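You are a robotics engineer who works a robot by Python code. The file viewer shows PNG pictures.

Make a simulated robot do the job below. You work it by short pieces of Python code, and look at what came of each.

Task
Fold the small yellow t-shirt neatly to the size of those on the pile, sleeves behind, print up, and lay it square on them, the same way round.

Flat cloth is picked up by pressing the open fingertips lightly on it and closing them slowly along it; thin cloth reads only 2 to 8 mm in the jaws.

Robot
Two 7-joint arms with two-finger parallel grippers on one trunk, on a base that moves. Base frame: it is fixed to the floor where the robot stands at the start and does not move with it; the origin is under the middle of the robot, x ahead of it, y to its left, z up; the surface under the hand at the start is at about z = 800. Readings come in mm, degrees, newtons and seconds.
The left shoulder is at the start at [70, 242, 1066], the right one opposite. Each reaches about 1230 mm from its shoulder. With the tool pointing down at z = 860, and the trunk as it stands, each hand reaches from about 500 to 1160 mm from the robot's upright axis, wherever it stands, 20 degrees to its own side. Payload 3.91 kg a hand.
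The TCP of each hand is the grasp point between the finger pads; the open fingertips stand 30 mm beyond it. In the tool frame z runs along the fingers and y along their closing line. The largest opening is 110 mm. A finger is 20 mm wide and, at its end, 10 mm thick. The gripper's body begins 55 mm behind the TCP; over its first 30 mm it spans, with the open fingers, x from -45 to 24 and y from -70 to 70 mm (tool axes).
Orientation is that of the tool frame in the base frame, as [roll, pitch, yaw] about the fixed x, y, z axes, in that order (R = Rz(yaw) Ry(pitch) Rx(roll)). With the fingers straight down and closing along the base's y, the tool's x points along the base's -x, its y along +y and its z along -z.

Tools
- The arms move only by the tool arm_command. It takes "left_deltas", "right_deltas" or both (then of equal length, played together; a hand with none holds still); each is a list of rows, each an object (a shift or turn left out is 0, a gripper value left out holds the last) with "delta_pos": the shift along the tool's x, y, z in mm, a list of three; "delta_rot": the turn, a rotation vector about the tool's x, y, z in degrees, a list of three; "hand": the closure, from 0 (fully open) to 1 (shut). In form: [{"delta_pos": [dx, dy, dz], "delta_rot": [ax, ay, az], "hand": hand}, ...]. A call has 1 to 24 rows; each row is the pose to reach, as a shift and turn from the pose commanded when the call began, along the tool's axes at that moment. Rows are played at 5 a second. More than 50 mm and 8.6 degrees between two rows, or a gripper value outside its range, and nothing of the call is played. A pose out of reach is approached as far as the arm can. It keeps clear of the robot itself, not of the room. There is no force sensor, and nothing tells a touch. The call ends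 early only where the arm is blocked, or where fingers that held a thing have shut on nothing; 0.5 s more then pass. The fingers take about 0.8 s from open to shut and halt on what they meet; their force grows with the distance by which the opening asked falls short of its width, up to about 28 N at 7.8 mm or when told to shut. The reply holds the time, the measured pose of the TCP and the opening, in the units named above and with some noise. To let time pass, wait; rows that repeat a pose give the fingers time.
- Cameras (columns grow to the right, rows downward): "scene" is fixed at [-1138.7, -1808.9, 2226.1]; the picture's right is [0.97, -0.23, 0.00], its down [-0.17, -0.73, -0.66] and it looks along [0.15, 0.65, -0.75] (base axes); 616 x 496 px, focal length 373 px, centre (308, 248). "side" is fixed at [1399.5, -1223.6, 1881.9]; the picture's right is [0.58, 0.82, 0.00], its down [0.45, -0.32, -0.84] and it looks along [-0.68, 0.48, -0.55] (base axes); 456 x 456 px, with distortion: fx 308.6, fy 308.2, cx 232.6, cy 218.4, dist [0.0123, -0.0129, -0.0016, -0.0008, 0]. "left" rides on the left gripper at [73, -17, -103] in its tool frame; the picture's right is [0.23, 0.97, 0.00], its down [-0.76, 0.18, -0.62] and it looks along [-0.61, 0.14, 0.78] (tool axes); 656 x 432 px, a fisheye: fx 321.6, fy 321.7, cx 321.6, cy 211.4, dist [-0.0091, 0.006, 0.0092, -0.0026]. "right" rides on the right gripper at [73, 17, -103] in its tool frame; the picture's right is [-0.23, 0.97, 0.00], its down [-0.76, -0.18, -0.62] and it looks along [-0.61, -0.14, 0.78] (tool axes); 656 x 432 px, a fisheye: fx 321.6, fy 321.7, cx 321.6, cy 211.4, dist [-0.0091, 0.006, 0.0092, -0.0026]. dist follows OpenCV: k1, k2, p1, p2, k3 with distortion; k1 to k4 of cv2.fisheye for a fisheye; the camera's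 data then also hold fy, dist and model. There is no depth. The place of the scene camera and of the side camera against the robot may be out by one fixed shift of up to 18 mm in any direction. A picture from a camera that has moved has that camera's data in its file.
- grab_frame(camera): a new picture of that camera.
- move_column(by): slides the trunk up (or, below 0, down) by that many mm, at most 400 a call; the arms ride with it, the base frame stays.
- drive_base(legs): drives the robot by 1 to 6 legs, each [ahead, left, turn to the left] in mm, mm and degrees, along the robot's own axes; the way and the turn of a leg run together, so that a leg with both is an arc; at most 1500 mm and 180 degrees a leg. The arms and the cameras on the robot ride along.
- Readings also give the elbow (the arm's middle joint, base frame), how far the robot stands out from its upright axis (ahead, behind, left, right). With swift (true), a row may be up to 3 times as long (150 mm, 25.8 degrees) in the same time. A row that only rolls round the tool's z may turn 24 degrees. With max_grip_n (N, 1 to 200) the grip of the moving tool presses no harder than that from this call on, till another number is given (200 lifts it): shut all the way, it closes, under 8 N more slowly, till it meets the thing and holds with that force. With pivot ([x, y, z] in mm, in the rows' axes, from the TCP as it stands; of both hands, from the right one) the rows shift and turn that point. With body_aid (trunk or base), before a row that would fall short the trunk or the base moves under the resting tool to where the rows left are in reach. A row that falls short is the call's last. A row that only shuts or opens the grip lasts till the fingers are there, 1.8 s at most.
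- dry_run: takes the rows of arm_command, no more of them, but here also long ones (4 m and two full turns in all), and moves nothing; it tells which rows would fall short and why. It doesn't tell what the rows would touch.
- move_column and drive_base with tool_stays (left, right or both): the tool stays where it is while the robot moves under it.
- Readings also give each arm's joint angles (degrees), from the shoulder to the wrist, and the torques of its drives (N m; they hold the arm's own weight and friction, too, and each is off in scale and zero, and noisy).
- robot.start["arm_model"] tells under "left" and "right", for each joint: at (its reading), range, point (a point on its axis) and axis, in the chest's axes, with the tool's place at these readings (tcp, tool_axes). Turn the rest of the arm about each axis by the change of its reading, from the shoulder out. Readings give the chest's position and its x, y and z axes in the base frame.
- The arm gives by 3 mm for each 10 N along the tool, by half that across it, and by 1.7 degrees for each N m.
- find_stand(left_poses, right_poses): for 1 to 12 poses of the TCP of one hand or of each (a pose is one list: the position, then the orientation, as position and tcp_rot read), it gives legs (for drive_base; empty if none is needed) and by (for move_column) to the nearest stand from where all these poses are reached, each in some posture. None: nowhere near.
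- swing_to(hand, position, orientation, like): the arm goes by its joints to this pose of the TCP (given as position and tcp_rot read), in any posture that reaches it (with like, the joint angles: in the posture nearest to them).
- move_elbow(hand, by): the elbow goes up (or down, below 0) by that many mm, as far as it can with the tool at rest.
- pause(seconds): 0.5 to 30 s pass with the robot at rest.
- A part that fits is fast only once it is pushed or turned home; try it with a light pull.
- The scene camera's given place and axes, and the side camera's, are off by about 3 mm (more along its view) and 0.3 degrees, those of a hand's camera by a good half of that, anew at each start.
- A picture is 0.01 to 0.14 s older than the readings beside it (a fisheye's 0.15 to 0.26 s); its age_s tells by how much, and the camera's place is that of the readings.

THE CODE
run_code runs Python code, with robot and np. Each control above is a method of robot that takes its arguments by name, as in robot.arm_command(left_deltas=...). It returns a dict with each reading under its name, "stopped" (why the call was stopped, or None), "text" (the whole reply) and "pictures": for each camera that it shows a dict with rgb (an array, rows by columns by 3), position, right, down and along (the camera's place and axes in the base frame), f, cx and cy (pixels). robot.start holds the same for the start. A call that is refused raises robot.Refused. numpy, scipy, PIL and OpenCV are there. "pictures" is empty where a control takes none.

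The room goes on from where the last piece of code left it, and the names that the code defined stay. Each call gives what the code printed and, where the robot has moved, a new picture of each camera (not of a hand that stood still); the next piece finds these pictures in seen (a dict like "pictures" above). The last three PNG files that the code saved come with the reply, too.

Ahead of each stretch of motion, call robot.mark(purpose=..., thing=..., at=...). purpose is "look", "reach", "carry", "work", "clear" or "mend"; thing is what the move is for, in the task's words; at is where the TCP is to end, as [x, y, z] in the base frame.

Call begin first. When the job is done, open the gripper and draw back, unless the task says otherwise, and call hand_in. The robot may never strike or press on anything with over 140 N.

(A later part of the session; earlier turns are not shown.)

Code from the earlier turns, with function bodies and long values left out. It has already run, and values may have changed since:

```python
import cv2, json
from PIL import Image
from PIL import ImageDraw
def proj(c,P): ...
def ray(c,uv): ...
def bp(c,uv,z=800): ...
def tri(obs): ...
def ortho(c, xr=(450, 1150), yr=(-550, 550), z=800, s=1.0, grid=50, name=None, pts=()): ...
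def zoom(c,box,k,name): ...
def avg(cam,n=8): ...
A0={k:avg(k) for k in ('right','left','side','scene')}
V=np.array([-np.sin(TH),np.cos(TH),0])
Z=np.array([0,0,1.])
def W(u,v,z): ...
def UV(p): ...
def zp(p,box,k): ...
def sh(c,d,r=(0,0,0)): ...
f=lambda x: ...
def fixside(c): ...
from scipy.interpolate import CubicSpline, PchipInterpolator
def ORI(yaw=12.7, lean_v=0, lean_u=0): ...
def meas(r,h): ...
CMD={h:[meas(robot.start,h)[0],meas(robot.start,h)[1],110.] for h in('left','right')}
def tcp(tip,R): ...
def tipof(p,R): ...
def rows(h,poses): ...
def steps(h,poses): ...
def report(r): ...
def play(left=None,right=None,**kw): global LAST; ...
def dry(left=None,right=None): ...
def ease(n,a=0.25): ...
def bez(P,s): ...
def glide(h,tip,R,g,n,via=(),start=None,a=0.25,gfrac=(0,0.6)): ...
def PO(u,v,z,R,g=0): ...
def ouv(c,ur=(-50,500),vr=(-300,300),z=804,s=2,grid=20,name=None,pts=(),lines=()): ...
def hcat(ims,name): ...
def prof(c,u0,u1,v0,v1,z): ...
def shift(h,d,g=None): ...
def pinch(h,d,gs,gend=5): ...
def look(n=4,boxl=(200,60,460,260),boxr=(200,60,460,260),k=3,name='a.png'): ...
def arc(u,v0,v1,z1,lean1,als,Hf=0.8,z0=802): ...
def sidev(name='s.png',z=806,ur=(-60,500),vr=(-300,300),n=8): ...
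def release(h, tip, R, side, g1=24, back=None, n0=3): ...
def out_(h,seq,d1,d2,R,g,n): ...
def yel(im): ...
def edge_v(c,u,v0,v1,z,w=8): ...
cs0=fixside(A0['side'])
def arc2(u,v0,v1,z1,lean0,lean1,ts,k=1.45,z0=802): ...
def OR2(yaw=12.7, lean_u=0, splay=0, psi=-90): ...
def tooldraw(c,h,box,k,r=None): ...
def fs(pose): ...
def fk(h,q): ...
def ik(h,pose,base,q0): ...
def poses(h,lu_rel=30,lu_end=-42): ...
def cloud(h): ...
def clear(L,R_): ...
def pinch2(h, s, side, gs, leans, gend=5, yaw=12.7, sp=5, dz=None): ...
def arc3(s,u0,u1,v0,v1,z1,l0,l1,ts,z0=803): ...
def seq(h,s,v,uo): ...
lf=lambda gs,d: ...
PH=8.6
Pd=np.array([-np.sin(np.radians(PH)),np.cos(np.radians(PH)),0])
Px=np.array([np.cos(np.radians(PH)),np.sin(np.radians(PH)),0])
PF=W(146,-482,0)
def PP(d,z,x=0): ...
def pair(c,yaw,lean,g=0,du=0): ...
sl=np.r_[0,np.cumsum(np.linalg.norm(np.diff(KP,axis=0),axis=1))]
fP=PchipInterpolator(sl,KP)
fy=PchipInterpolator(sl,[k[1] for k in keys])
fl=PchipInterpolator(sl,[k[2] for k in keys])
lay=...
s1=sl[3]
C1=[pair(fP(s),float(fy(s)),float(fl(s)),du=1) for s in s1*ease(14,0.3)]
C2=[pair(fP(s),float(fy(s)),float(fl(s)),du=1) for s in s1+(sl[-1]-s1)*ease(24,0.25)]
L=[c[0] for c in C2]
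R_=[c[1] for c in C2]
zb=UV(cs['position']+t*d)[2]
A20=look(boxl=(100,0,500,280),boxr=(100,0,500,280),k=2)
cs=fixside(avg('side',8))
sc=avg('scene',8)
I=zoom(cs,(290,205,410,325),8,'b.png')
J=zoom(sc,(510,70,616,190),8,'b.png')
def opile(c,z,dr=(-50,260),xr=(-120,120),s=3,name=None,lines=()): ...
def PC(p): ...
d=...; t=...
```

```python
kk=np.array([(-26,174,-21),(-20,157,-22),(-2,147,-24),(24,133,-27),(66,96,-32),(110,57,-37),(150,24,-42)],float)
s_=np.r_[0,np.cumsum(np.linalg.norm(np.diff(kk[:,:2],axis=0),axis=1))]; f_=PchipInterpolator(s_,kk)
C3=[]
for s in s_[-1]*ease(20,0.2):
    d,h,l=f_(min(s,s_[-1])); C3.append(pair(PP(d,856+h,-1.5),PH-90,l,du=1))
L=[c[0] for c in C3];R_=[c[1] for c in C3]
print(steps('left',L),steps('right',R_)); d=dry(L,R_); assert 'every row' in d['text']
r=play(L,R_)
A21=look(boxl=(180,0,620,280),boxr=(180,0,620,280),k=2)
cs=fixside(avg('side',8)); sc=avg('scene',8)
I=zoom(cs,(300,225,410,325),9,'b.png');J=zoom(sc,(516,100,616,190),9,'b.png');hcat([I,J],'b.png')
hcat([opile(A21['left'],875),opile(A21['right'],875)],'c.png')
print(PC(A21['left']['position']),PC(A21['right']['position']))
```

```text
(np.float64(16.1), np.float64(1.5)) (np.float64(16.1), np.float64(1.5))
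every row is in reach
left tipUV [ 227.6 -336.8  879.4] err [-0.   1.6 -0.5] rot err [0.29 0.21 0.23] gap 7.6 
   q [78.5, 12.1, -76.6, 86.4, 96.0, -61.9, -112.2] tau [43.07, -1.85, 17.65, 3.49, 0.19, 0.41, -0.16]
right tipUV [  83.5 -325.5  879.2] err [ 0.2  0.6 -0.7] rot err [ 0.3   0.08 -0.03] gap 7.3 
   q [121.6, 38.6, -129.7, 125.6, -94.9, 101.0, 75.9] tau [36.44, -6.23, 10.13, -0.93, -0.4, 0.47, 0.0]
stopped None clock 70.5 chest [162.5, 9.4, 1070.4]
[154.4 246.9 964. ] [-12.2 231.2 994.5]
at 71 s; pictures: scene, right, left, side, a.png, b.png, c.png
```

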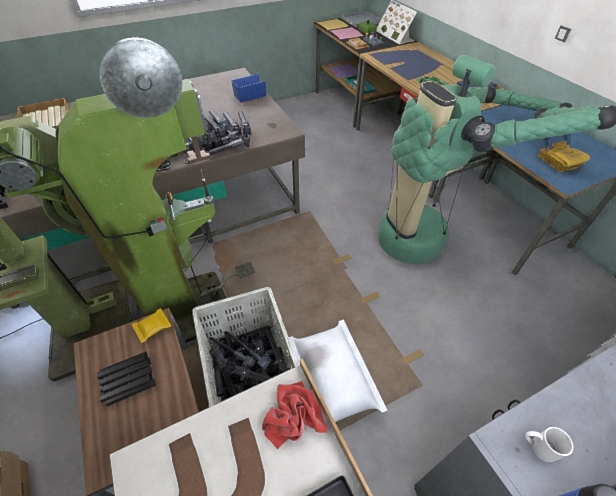

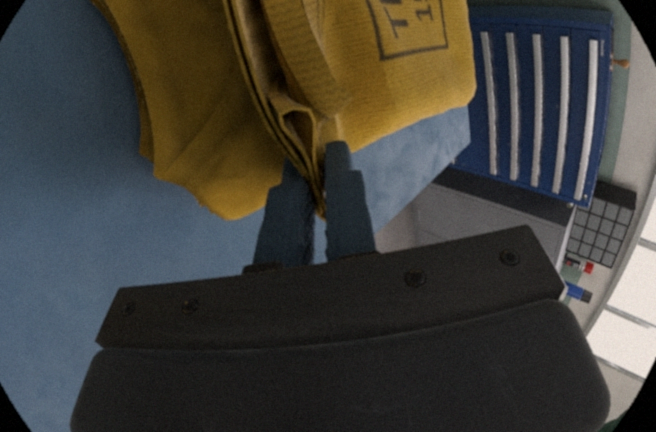

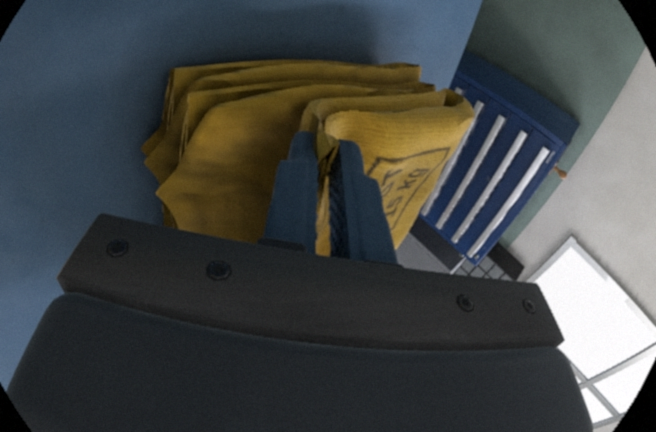

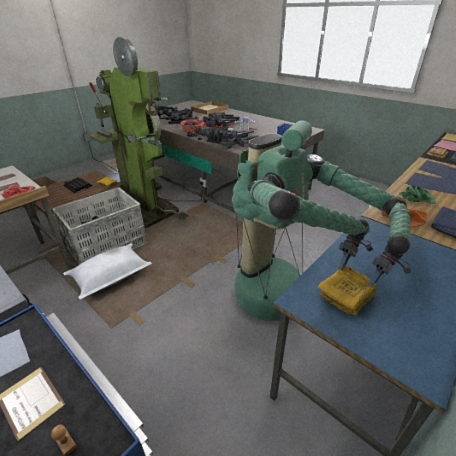

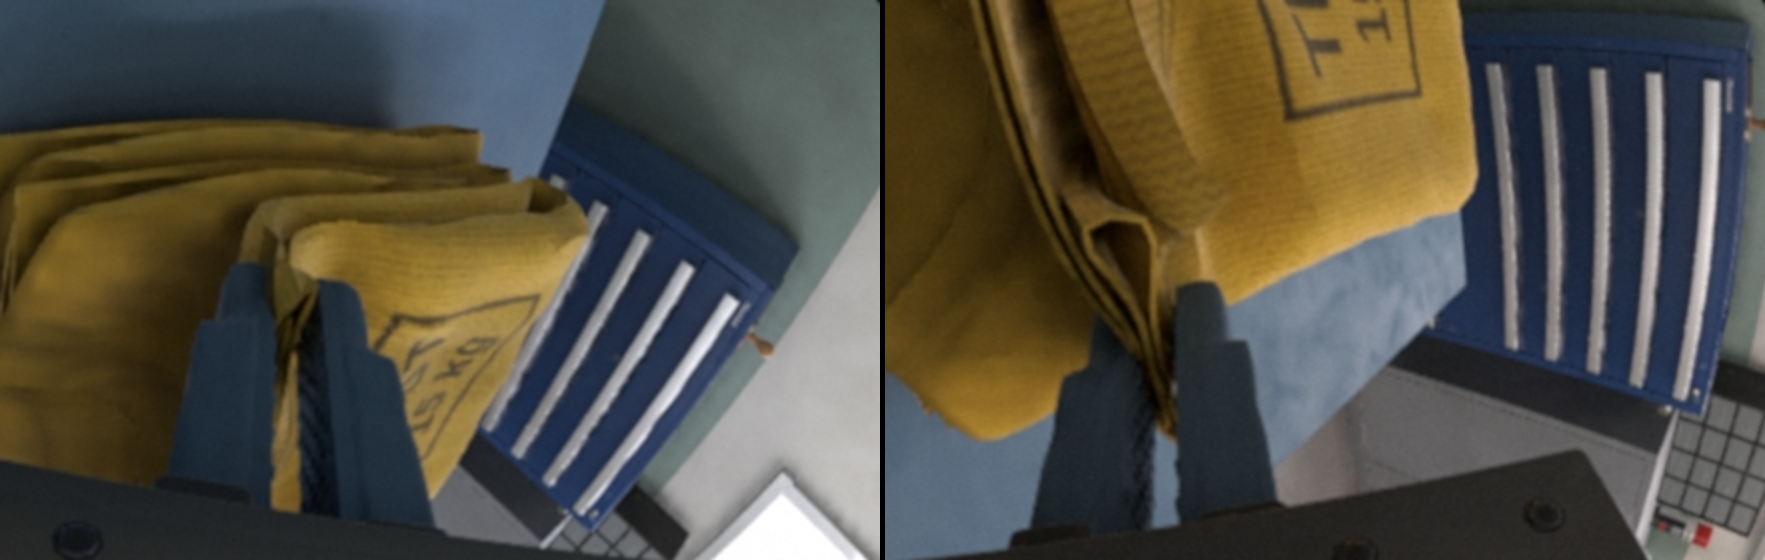

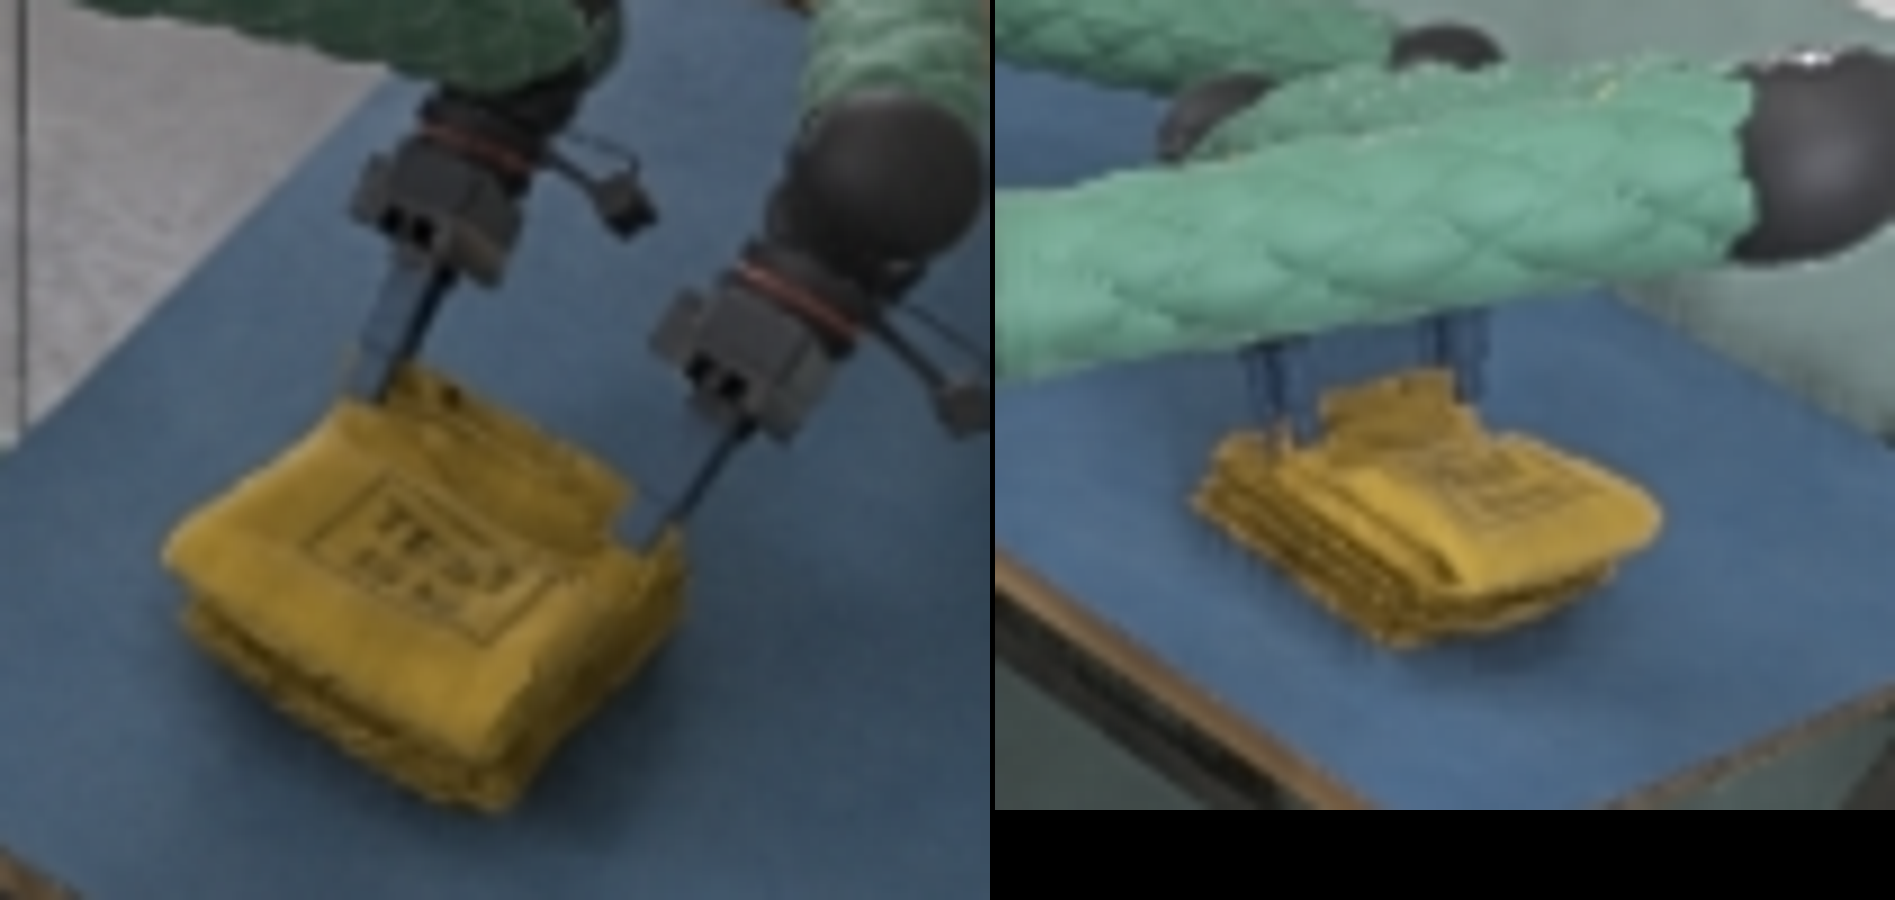

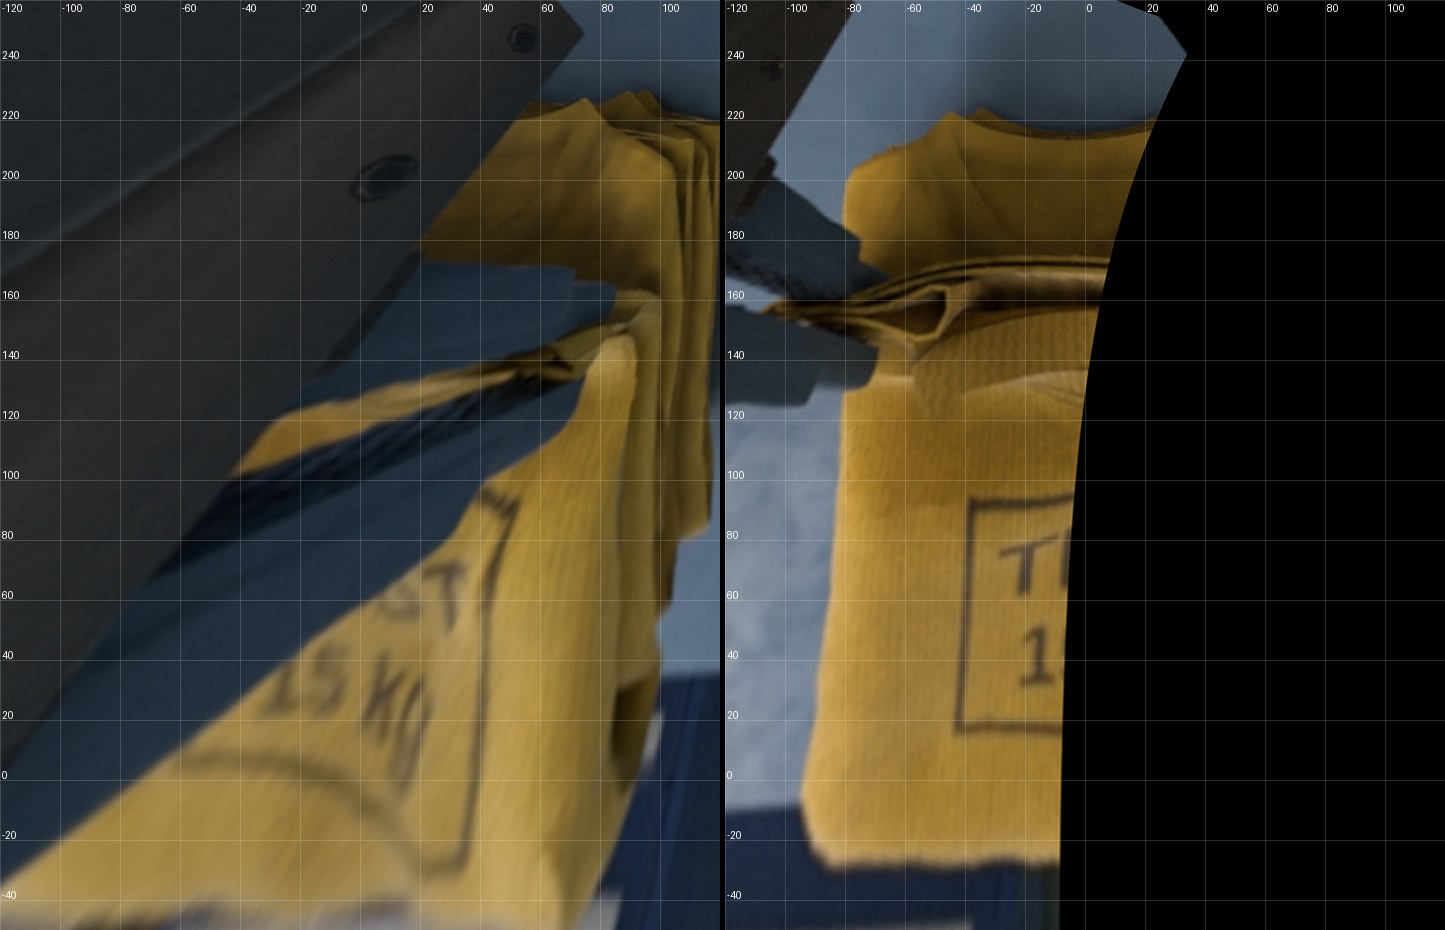

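```python
sbx=(300,225)
def lp(p): return zp(p,(180,0),2)
def rp(p): return zp((p[0]-885,p[1]),(180,0),2)
for n,obs in {'print near-bottom':[(cs,zp((300,548),sbx,9)),(A21['right'],rp((1420,93)))],'print near-top':[(cs,zp((380,474),sbx,9)),(A21['right'],rp((1287,117)))],
 'print far-bottom':[(cs,zp((482,645),sbx,9)),(A21['left'],lp((538,296)))],'print far-top':[(cs,zp((552,578),sbx,9)),(A21['left'],lp((395,316)))],
 'fold near':[(cs,zp((163,548),sbx,9)),(A21['right'],rp((1474,190)))],'fold far':[(cs,zp((487,757),sbx,9)),(A21['left'],lp((583,215)))]}.items():
    P,e=tri(obs); print(n,PC(P),e)
```

```text
print near-bottom [-42.2  31.5 884. ] [array([0.3, 0.3]), array([1. , 2.3])]
print near-top [-38.8 103.9 885.6] [array([0.6, 0.5]), array([2.7, 5.5])]
print far-bottom [ 54.5  25.4 893.5] [array([0.4, 0.7]), array([-0.4,  4.1])]
print far-top [ 54.2 100.7 881.5] [array([0.5, 0.8]), array([-0.4,  6.2])]
fold near [-89.8 -13.7 880.5] [array([0.3, 0.4]), array([1.2, 2.5])]
fold far [ 82.  -19.2 879.6] [array([0.1, 0.1]), array([-0.1,  0.8])]
at 71 s; pictures: none, as the robot has not moved
```

```python
C4=[pair(PP(150+14*e,880-11*e**1.5,-0.5),PH-90,-42,du=1) for e in ease(4,0.4)]
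r=play([c[0] for c in C4],[c[1] for c in C4])
A22={k:avg(k,4) for k in('left','right')}
cs=fixside(avg('side',8))
hcat([opile(cs,880),opile(A22['right'],880)],'c.png')
print(PC(A22['left']['position']),PC(A22['right']['position']))
```

```text
left tipUV [ 230.2 -323.4  867.4] err [ 0.7  1.2 -1.5] rot err [0.39 0.22 0.22] gap 7.8 
   q [77.5, 13.4, -76.5, 87.2, 95.7, -61.8, -113.1] tau [41.9, -0.73, 16.59, 2.96, 0.24, 0.46, -0.16]
right tipUV [  85.6 -311.5  868.3] err [ 0.2  0.7 -0.6] rot err [ 0.3   0.08 -0.03] gap 7.3 
   q [120.1, 36.9, -129.1, 125.0, -94.7, 100.7, 77.4] tau [36.88, -5.34, 9.93, -0.51, -0.38, 0.49, 0.1]
stopped None clock 72.4 chest [162.5, 9.5, 1070.3]
[156.2 260.4 952.1] [-11.3 245.4 983.5]
at 73 s; pictures: scene, right, left, side, c.png
```

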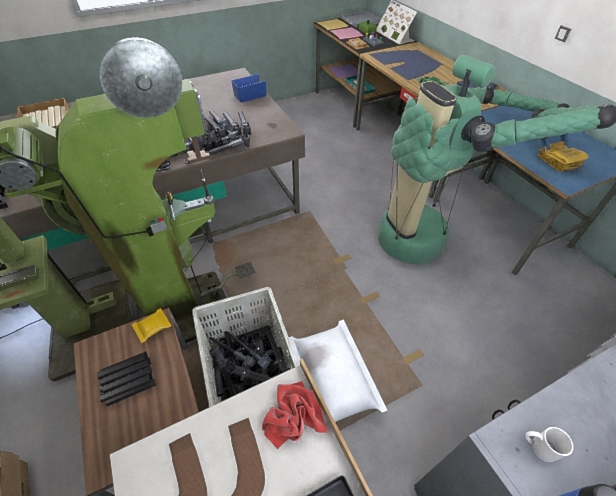

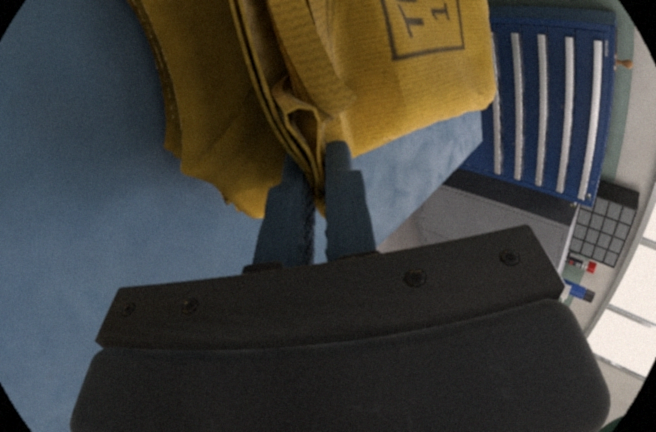

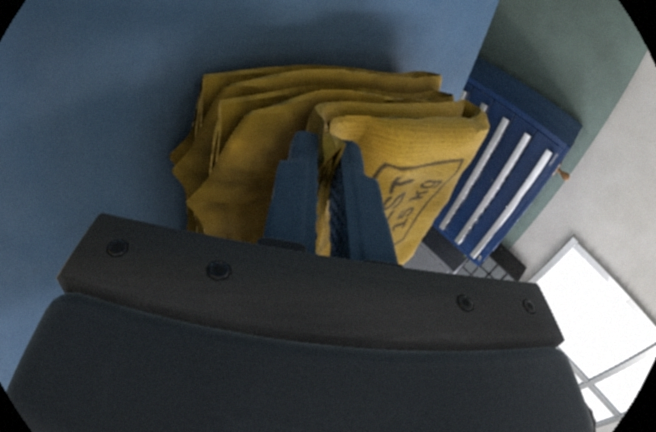

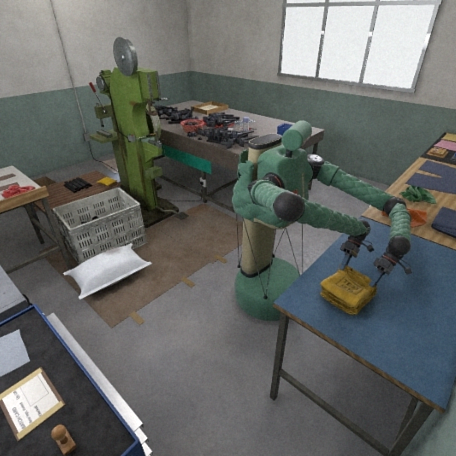

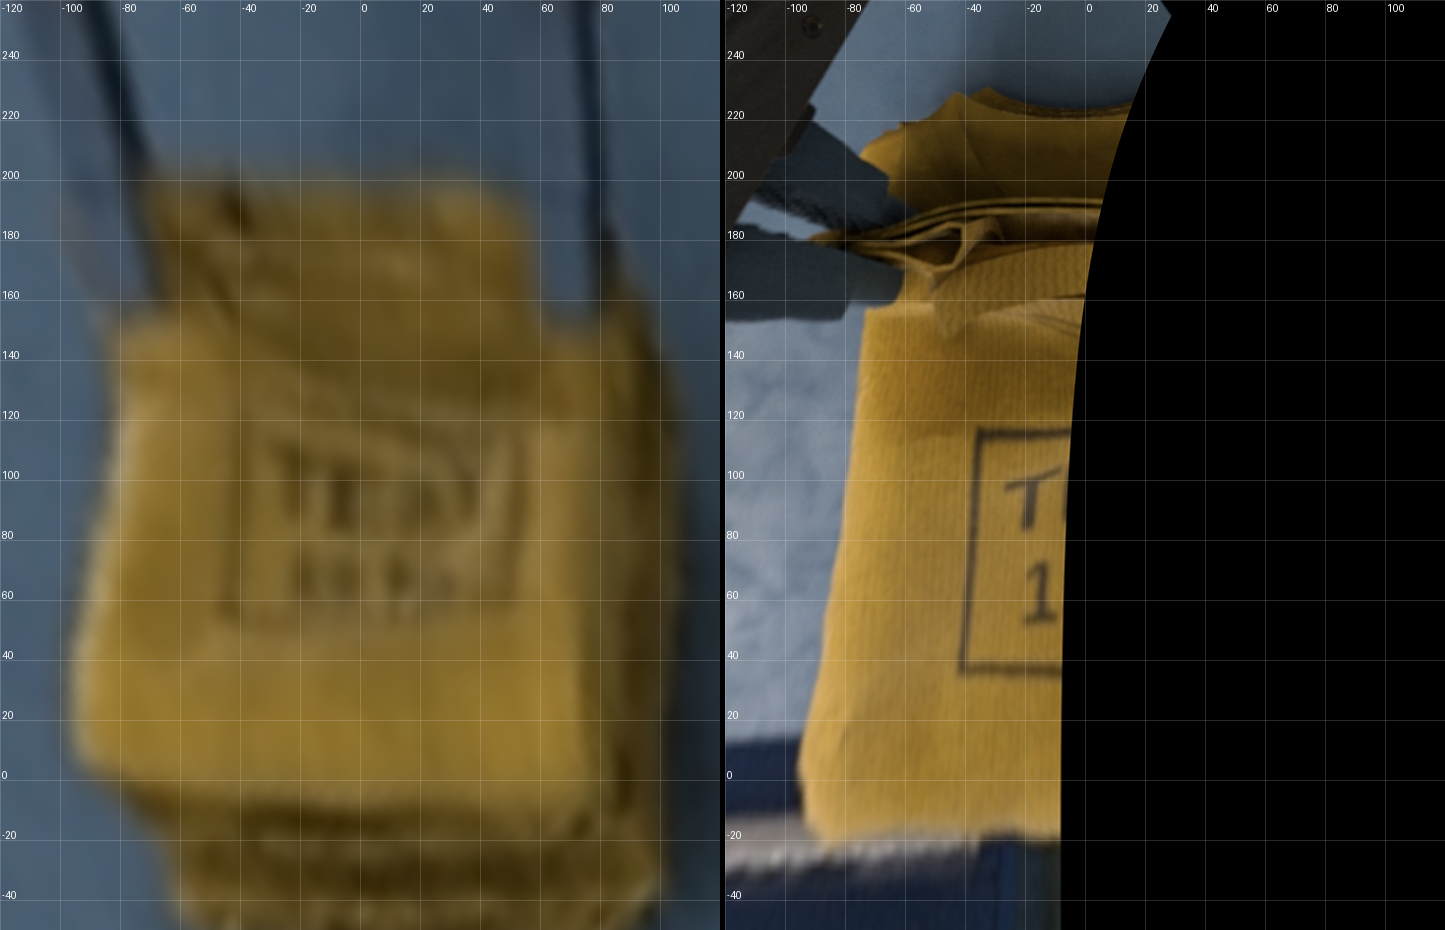

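```python
def rel(h):
    p,R,g=CMD[h]; t=tipof(p,R); y=R.as_matrix()[:,1]; o=[]
    for g in(15,24,24): o.append((tcp(t+y*(g-7.5)/2,R),R,g))
    t=tipof(o[-1][0],R)
    return o+glide(h,t+82*Pd+4*Z,R,24,9,start=o[-1],a=0.3)
L=rel('left');R_=rel('right')
print(steps('left',L),steps('right',R_),PC(tipof(*L[-1][:2]))); d=dry(L,R_); assert 'every row' in d['text']
robot.mark(purpose='clear',thing='folded yellow t-shirt on the pile',at=[float(x) for x in L[-1][0]])
r=play(L,R_)
A23=look(boxl=(200,0,600,280),boxr=(200,0,600,280),k=2)
cs=fixside(avg('side',8)); sc=avg('scene',8)
I=zoom(cs,(300,225,410,325),9,'b.png');J=zoom(sc,(516,100,616,190),9,'b.png');hcat([I,J],'b.png')
```

```text
(np.float64(13.0), np.float64(0.0)) (np.float64(13.0), np.float64(0.0)) [ 71.7 238.9 878.5]
every row is in reach
left tipUV [ 235.5 -247.6  877.5] err [ 0.5  1.4 -1. ] rot err [0.09 0.2  0.24] gap 24.1 
   q [77.2, 20.7, -75.2, 92.7, 98.1, -63.0, -114.8] tau [42.66, -0.61, 17.01, 2.87, 0.37, 0.5, -0.16]
right tipUV [  91.2 -236.8  877.8] err [ 0.7 -0.2 -0.6] rot err [ 0.06  0.23 -0.04] gap 24.4 
   q [118.7, 29.2, -125.2, 122.4, -88.9, 101.5, 81.6] tau [38.8, -2.13, 10.05, -1.19, -0.48, 0.49, 0.06]
stopped None clock 80.3 chest [162.5, 10.9, 1070.4]
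at 80 s; pictures: scene, right, left, side, a.png, b.png
```

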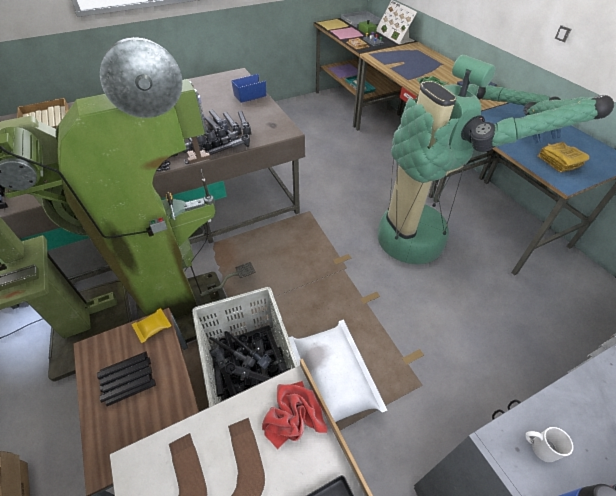

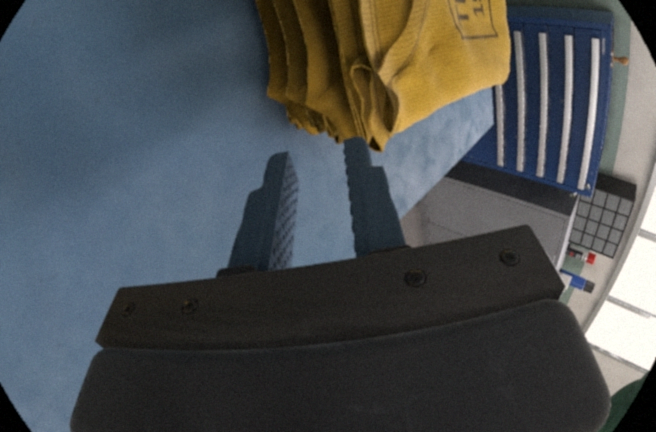

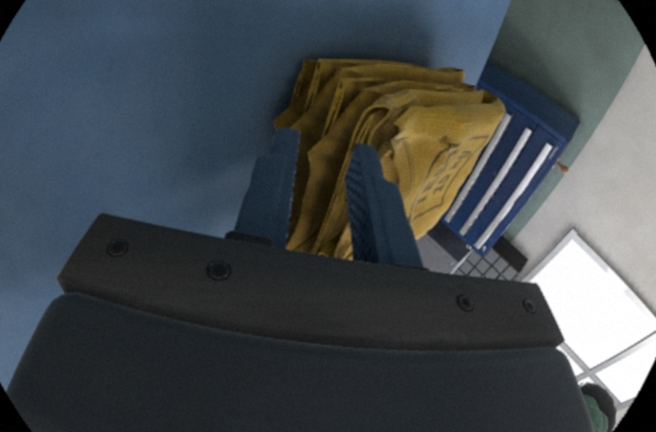

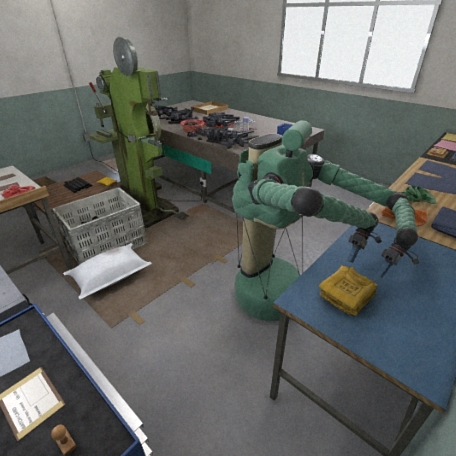

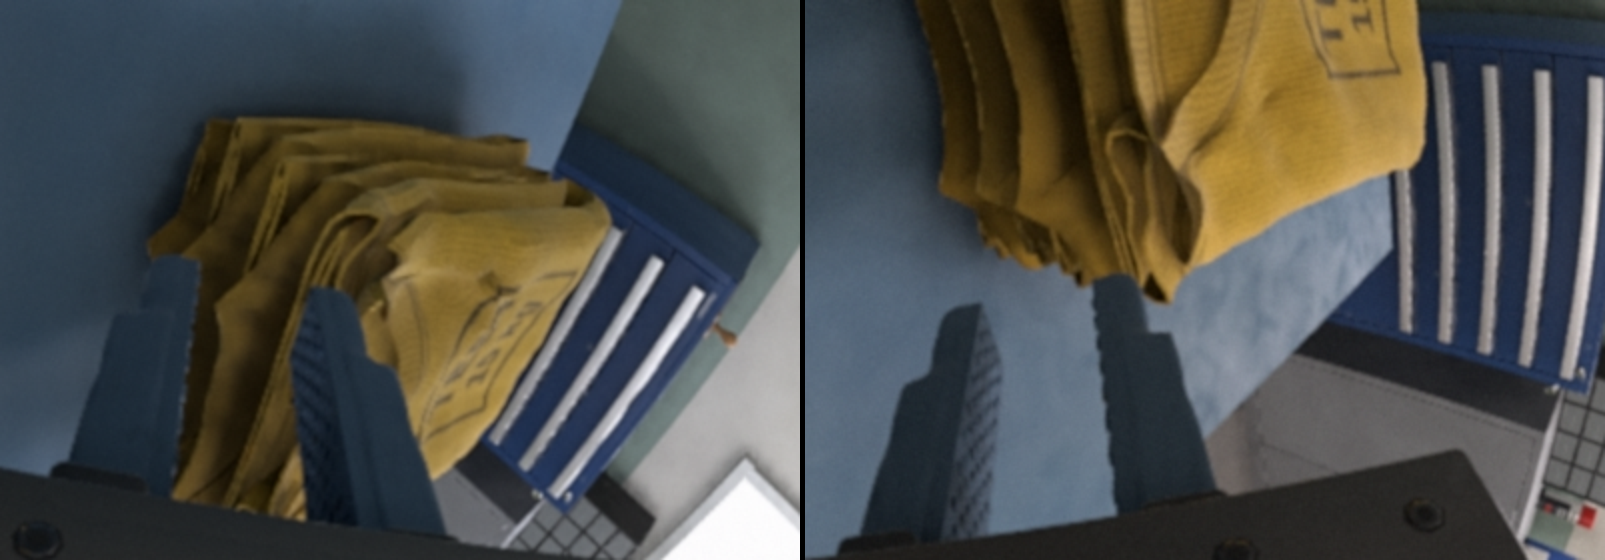

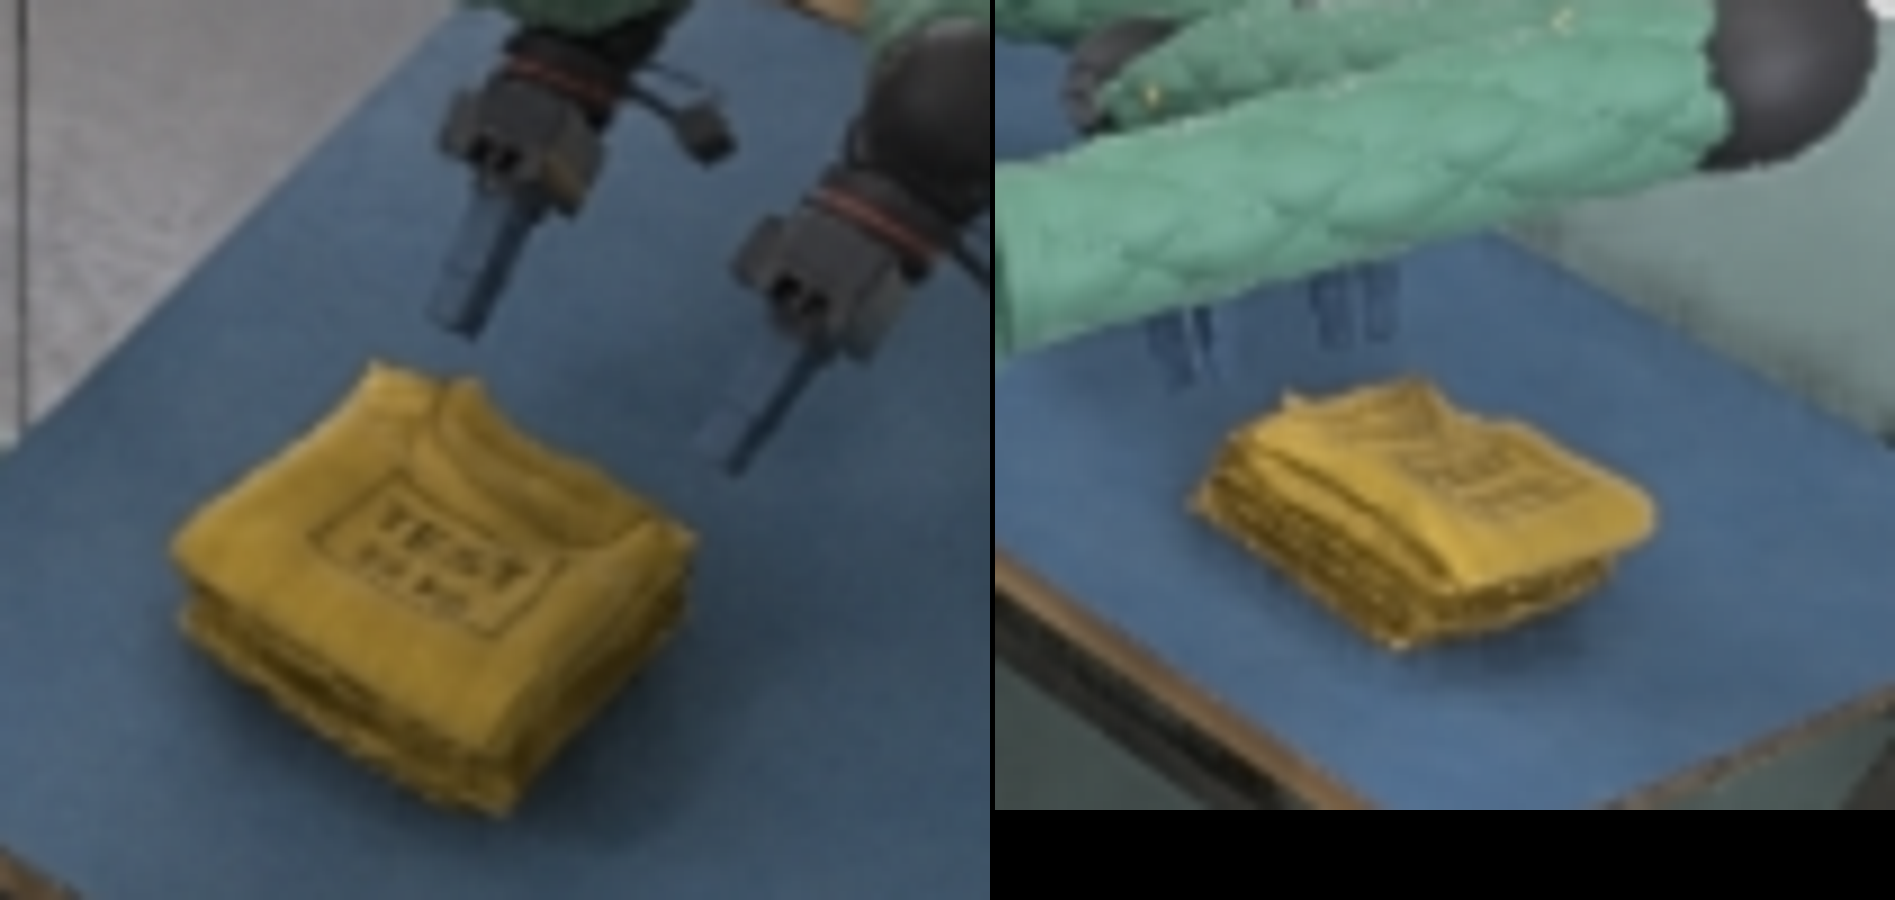

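```python
def hv(c,z,**k): return opile(c,z,**k)
hcat([opile(cs,882),opile(A23['right'],882)],'a.png')
hcat([opile(sc,882),opile(A23['left'],882)],'c.png')
I=zoom(A23['right'],(250,0,520,170),5,'b.png')
print(PC(A23['left']['position']),PC(A23['right']['position']),PC(sc['position']))
def lp(p): return zp(p,(200,0),2)
def rp(p): return zp((p[0]-805,p[1]),(200,0),2)
for n,obs in {'print near-bottom':[(cs,zp((308,540),sbx,9)),(A23['right'],rp((1398,72)))],'print near-top':[(cs,zp((398,468),sbx,9)),(A23['right'],rp((1330,76)))],
 'near corner':[(cs,zp((378,365),sbx,9)),(A23['right'],rp((1168,300)))],'near neck':[(cs,zp((465,382),sbx,9)),(A23['right'],rp((1172,165)))],
 'fold near':[(cs,zp((172,545),sbx,9)),(A23['right'],rp((1422,152)))],'fold far':[(cs,zp((490,750),sbx,9)),(A23['left'],lp((608,212)))]}.items():
    P,e=tri(obs); print(n,PC(P),e)
```

```text
[155.9 336.7 961.7] [-10.7 320.4 992.6] [-2251.3 -1160.4  2226.1]
print near-bottom [-41.4  35.6 887.5] [array([0.2, 0.2]), array([0.6, 1.3])]
print near-top [-35.4 110.3 889.7] [array([0.2, 0.1]), array([0.6, 1.3])]
near corner [-89.6 193.  872.3] [array([0.1, 0.1]), array([0.3, 0.7])]
near neck [-45.9 197.9 886.1] [array([-0., -0.]), array([-0.2, -0.5])]
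fold near [-87.9  -9.7 881.7] [array([0.3, 0.3]), array([0.7, 1.5])]
fold far [ 82.3 -18.4 883.6] [array([0.2, 0.2]), array([-0.1,  0.8])]
at 80 s; pictures: a.png, c.png, b.png
```

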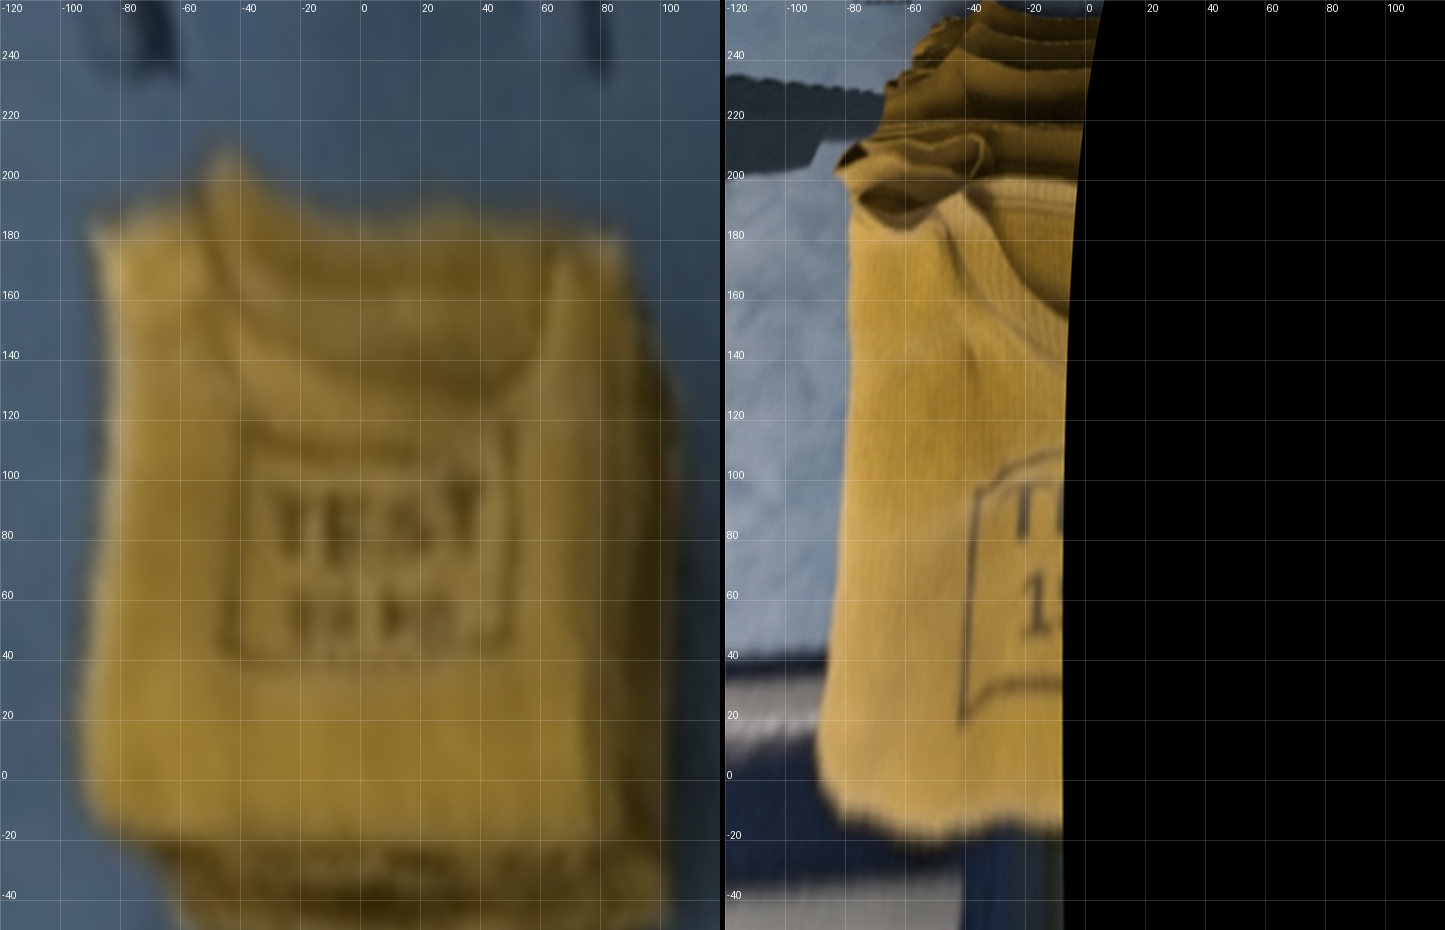

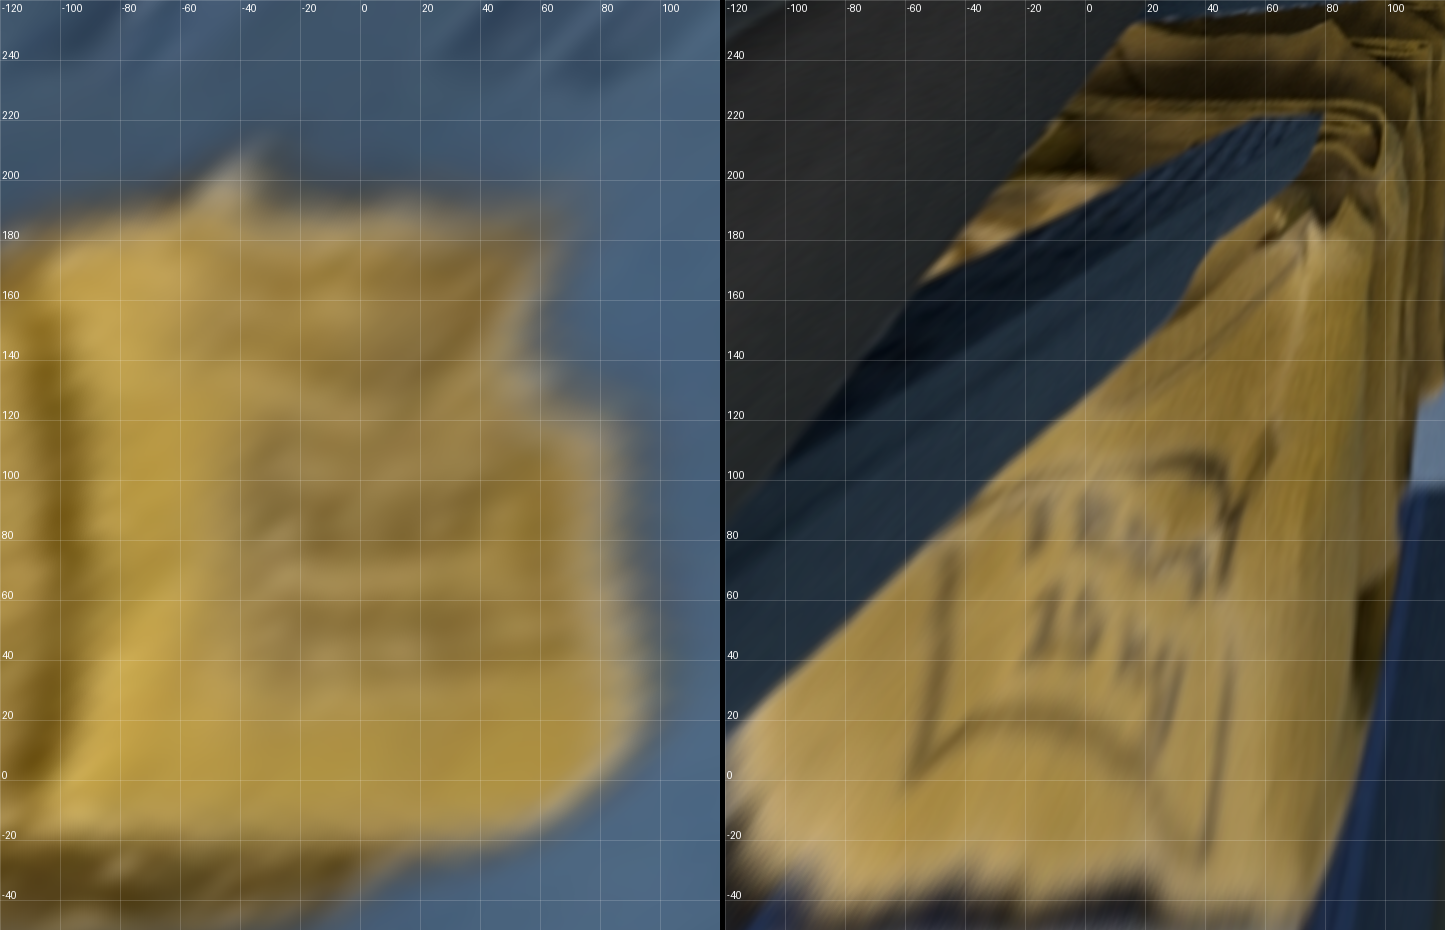

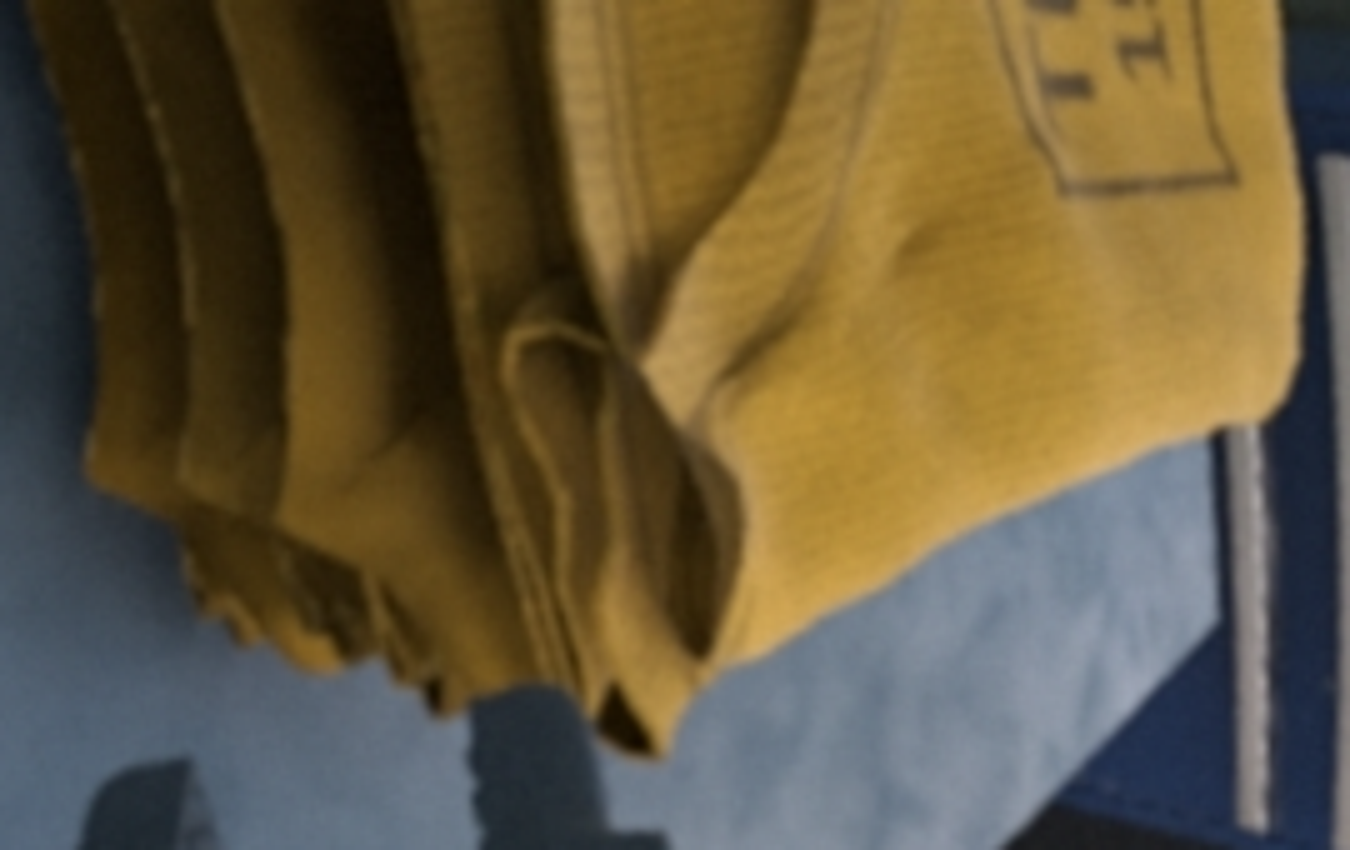

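```python
e=pair(PP(275,1060,10),PH-90,-12)
L=glide('left',tipof(*e[0][:2])+15*Px,e[0][1],110,10,via=[tipof(*CMD['left'][:2])+45*Pd+60*Z],gfrac=(0.3,1))
R_=glide('right',tipof(*e[1][:2]),e[1][1],110,10,via=[tipof(*CMD['right'][:2])+45*Pd+60*Z],gfrac=(0.3,1))
print(steps('left',L),steps('right',R_),min(clear(L[::3],R_[::3]))); d=dry(L,R_); assert 'every row' in d['text']
robot.mark(purpose='clear',thing='folded yellow t-shirt on the pile',at=[float(x) for x in L[-1][0]])
r=play(L,R_)
A24={k:avg(k,8) for k in('left','right')}
cs=fixside(avg('side',8))
out=[[(-90,-2),(88,-2),(88,195),(50,215),(0,204),(-50,215),(-92,197),(-90,-2)]]
hcat([opile(A24['left'],880,lines=out),opile(A24['right'],880,lines=out)],'a.png')
hcat([zoom(A24['left'],(330,20,600,250),4,'b.png'),zoom(A24['right'],(380,0,600,230),4,'b.png')],'b.png')
print(PC(A24['left']['position']),PC(A24['right']['position']))
```

```text
(np.float64(26.2), np.float64(4.0)) (np.float64(26.0), np.float64(4.0)) 24
every row is in reach
left tipUV [ 263.5 -213.6 1058.8] err [ 0.6  1.3 -1.2] rot err [-0.07  0.1  -0.05] gap 109.8 
   q [98.9, 12.7, -79.5, 79.7, 105.1, -93.9, -110.1] tau [43.4, 0.57, 16.66, -1.89, 0.07, 0.17, 0.03]
right tipUV [ 104.2 -203.3 1059. ] err [ 0.6  0.1 -1. ] rot err [-0.07  0.08  0.15] gap 110.0 
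   q [126.4, 41.7, -108.0, 118.7, -72.4, 93.8, 70.1] tau [35.34, -7.46, 11.24, -4.76, -0.47, 0.22, 0.13]
stopped None clock 82.9 chest [162.5, 9.7, 1069.9]
[ 181.9  318.1 1180.5] [-5.0000e-01  2.8730e+02  1.1987e+03]
at 83 s; pictures: scene, right, left, side, a.png, b.png
```

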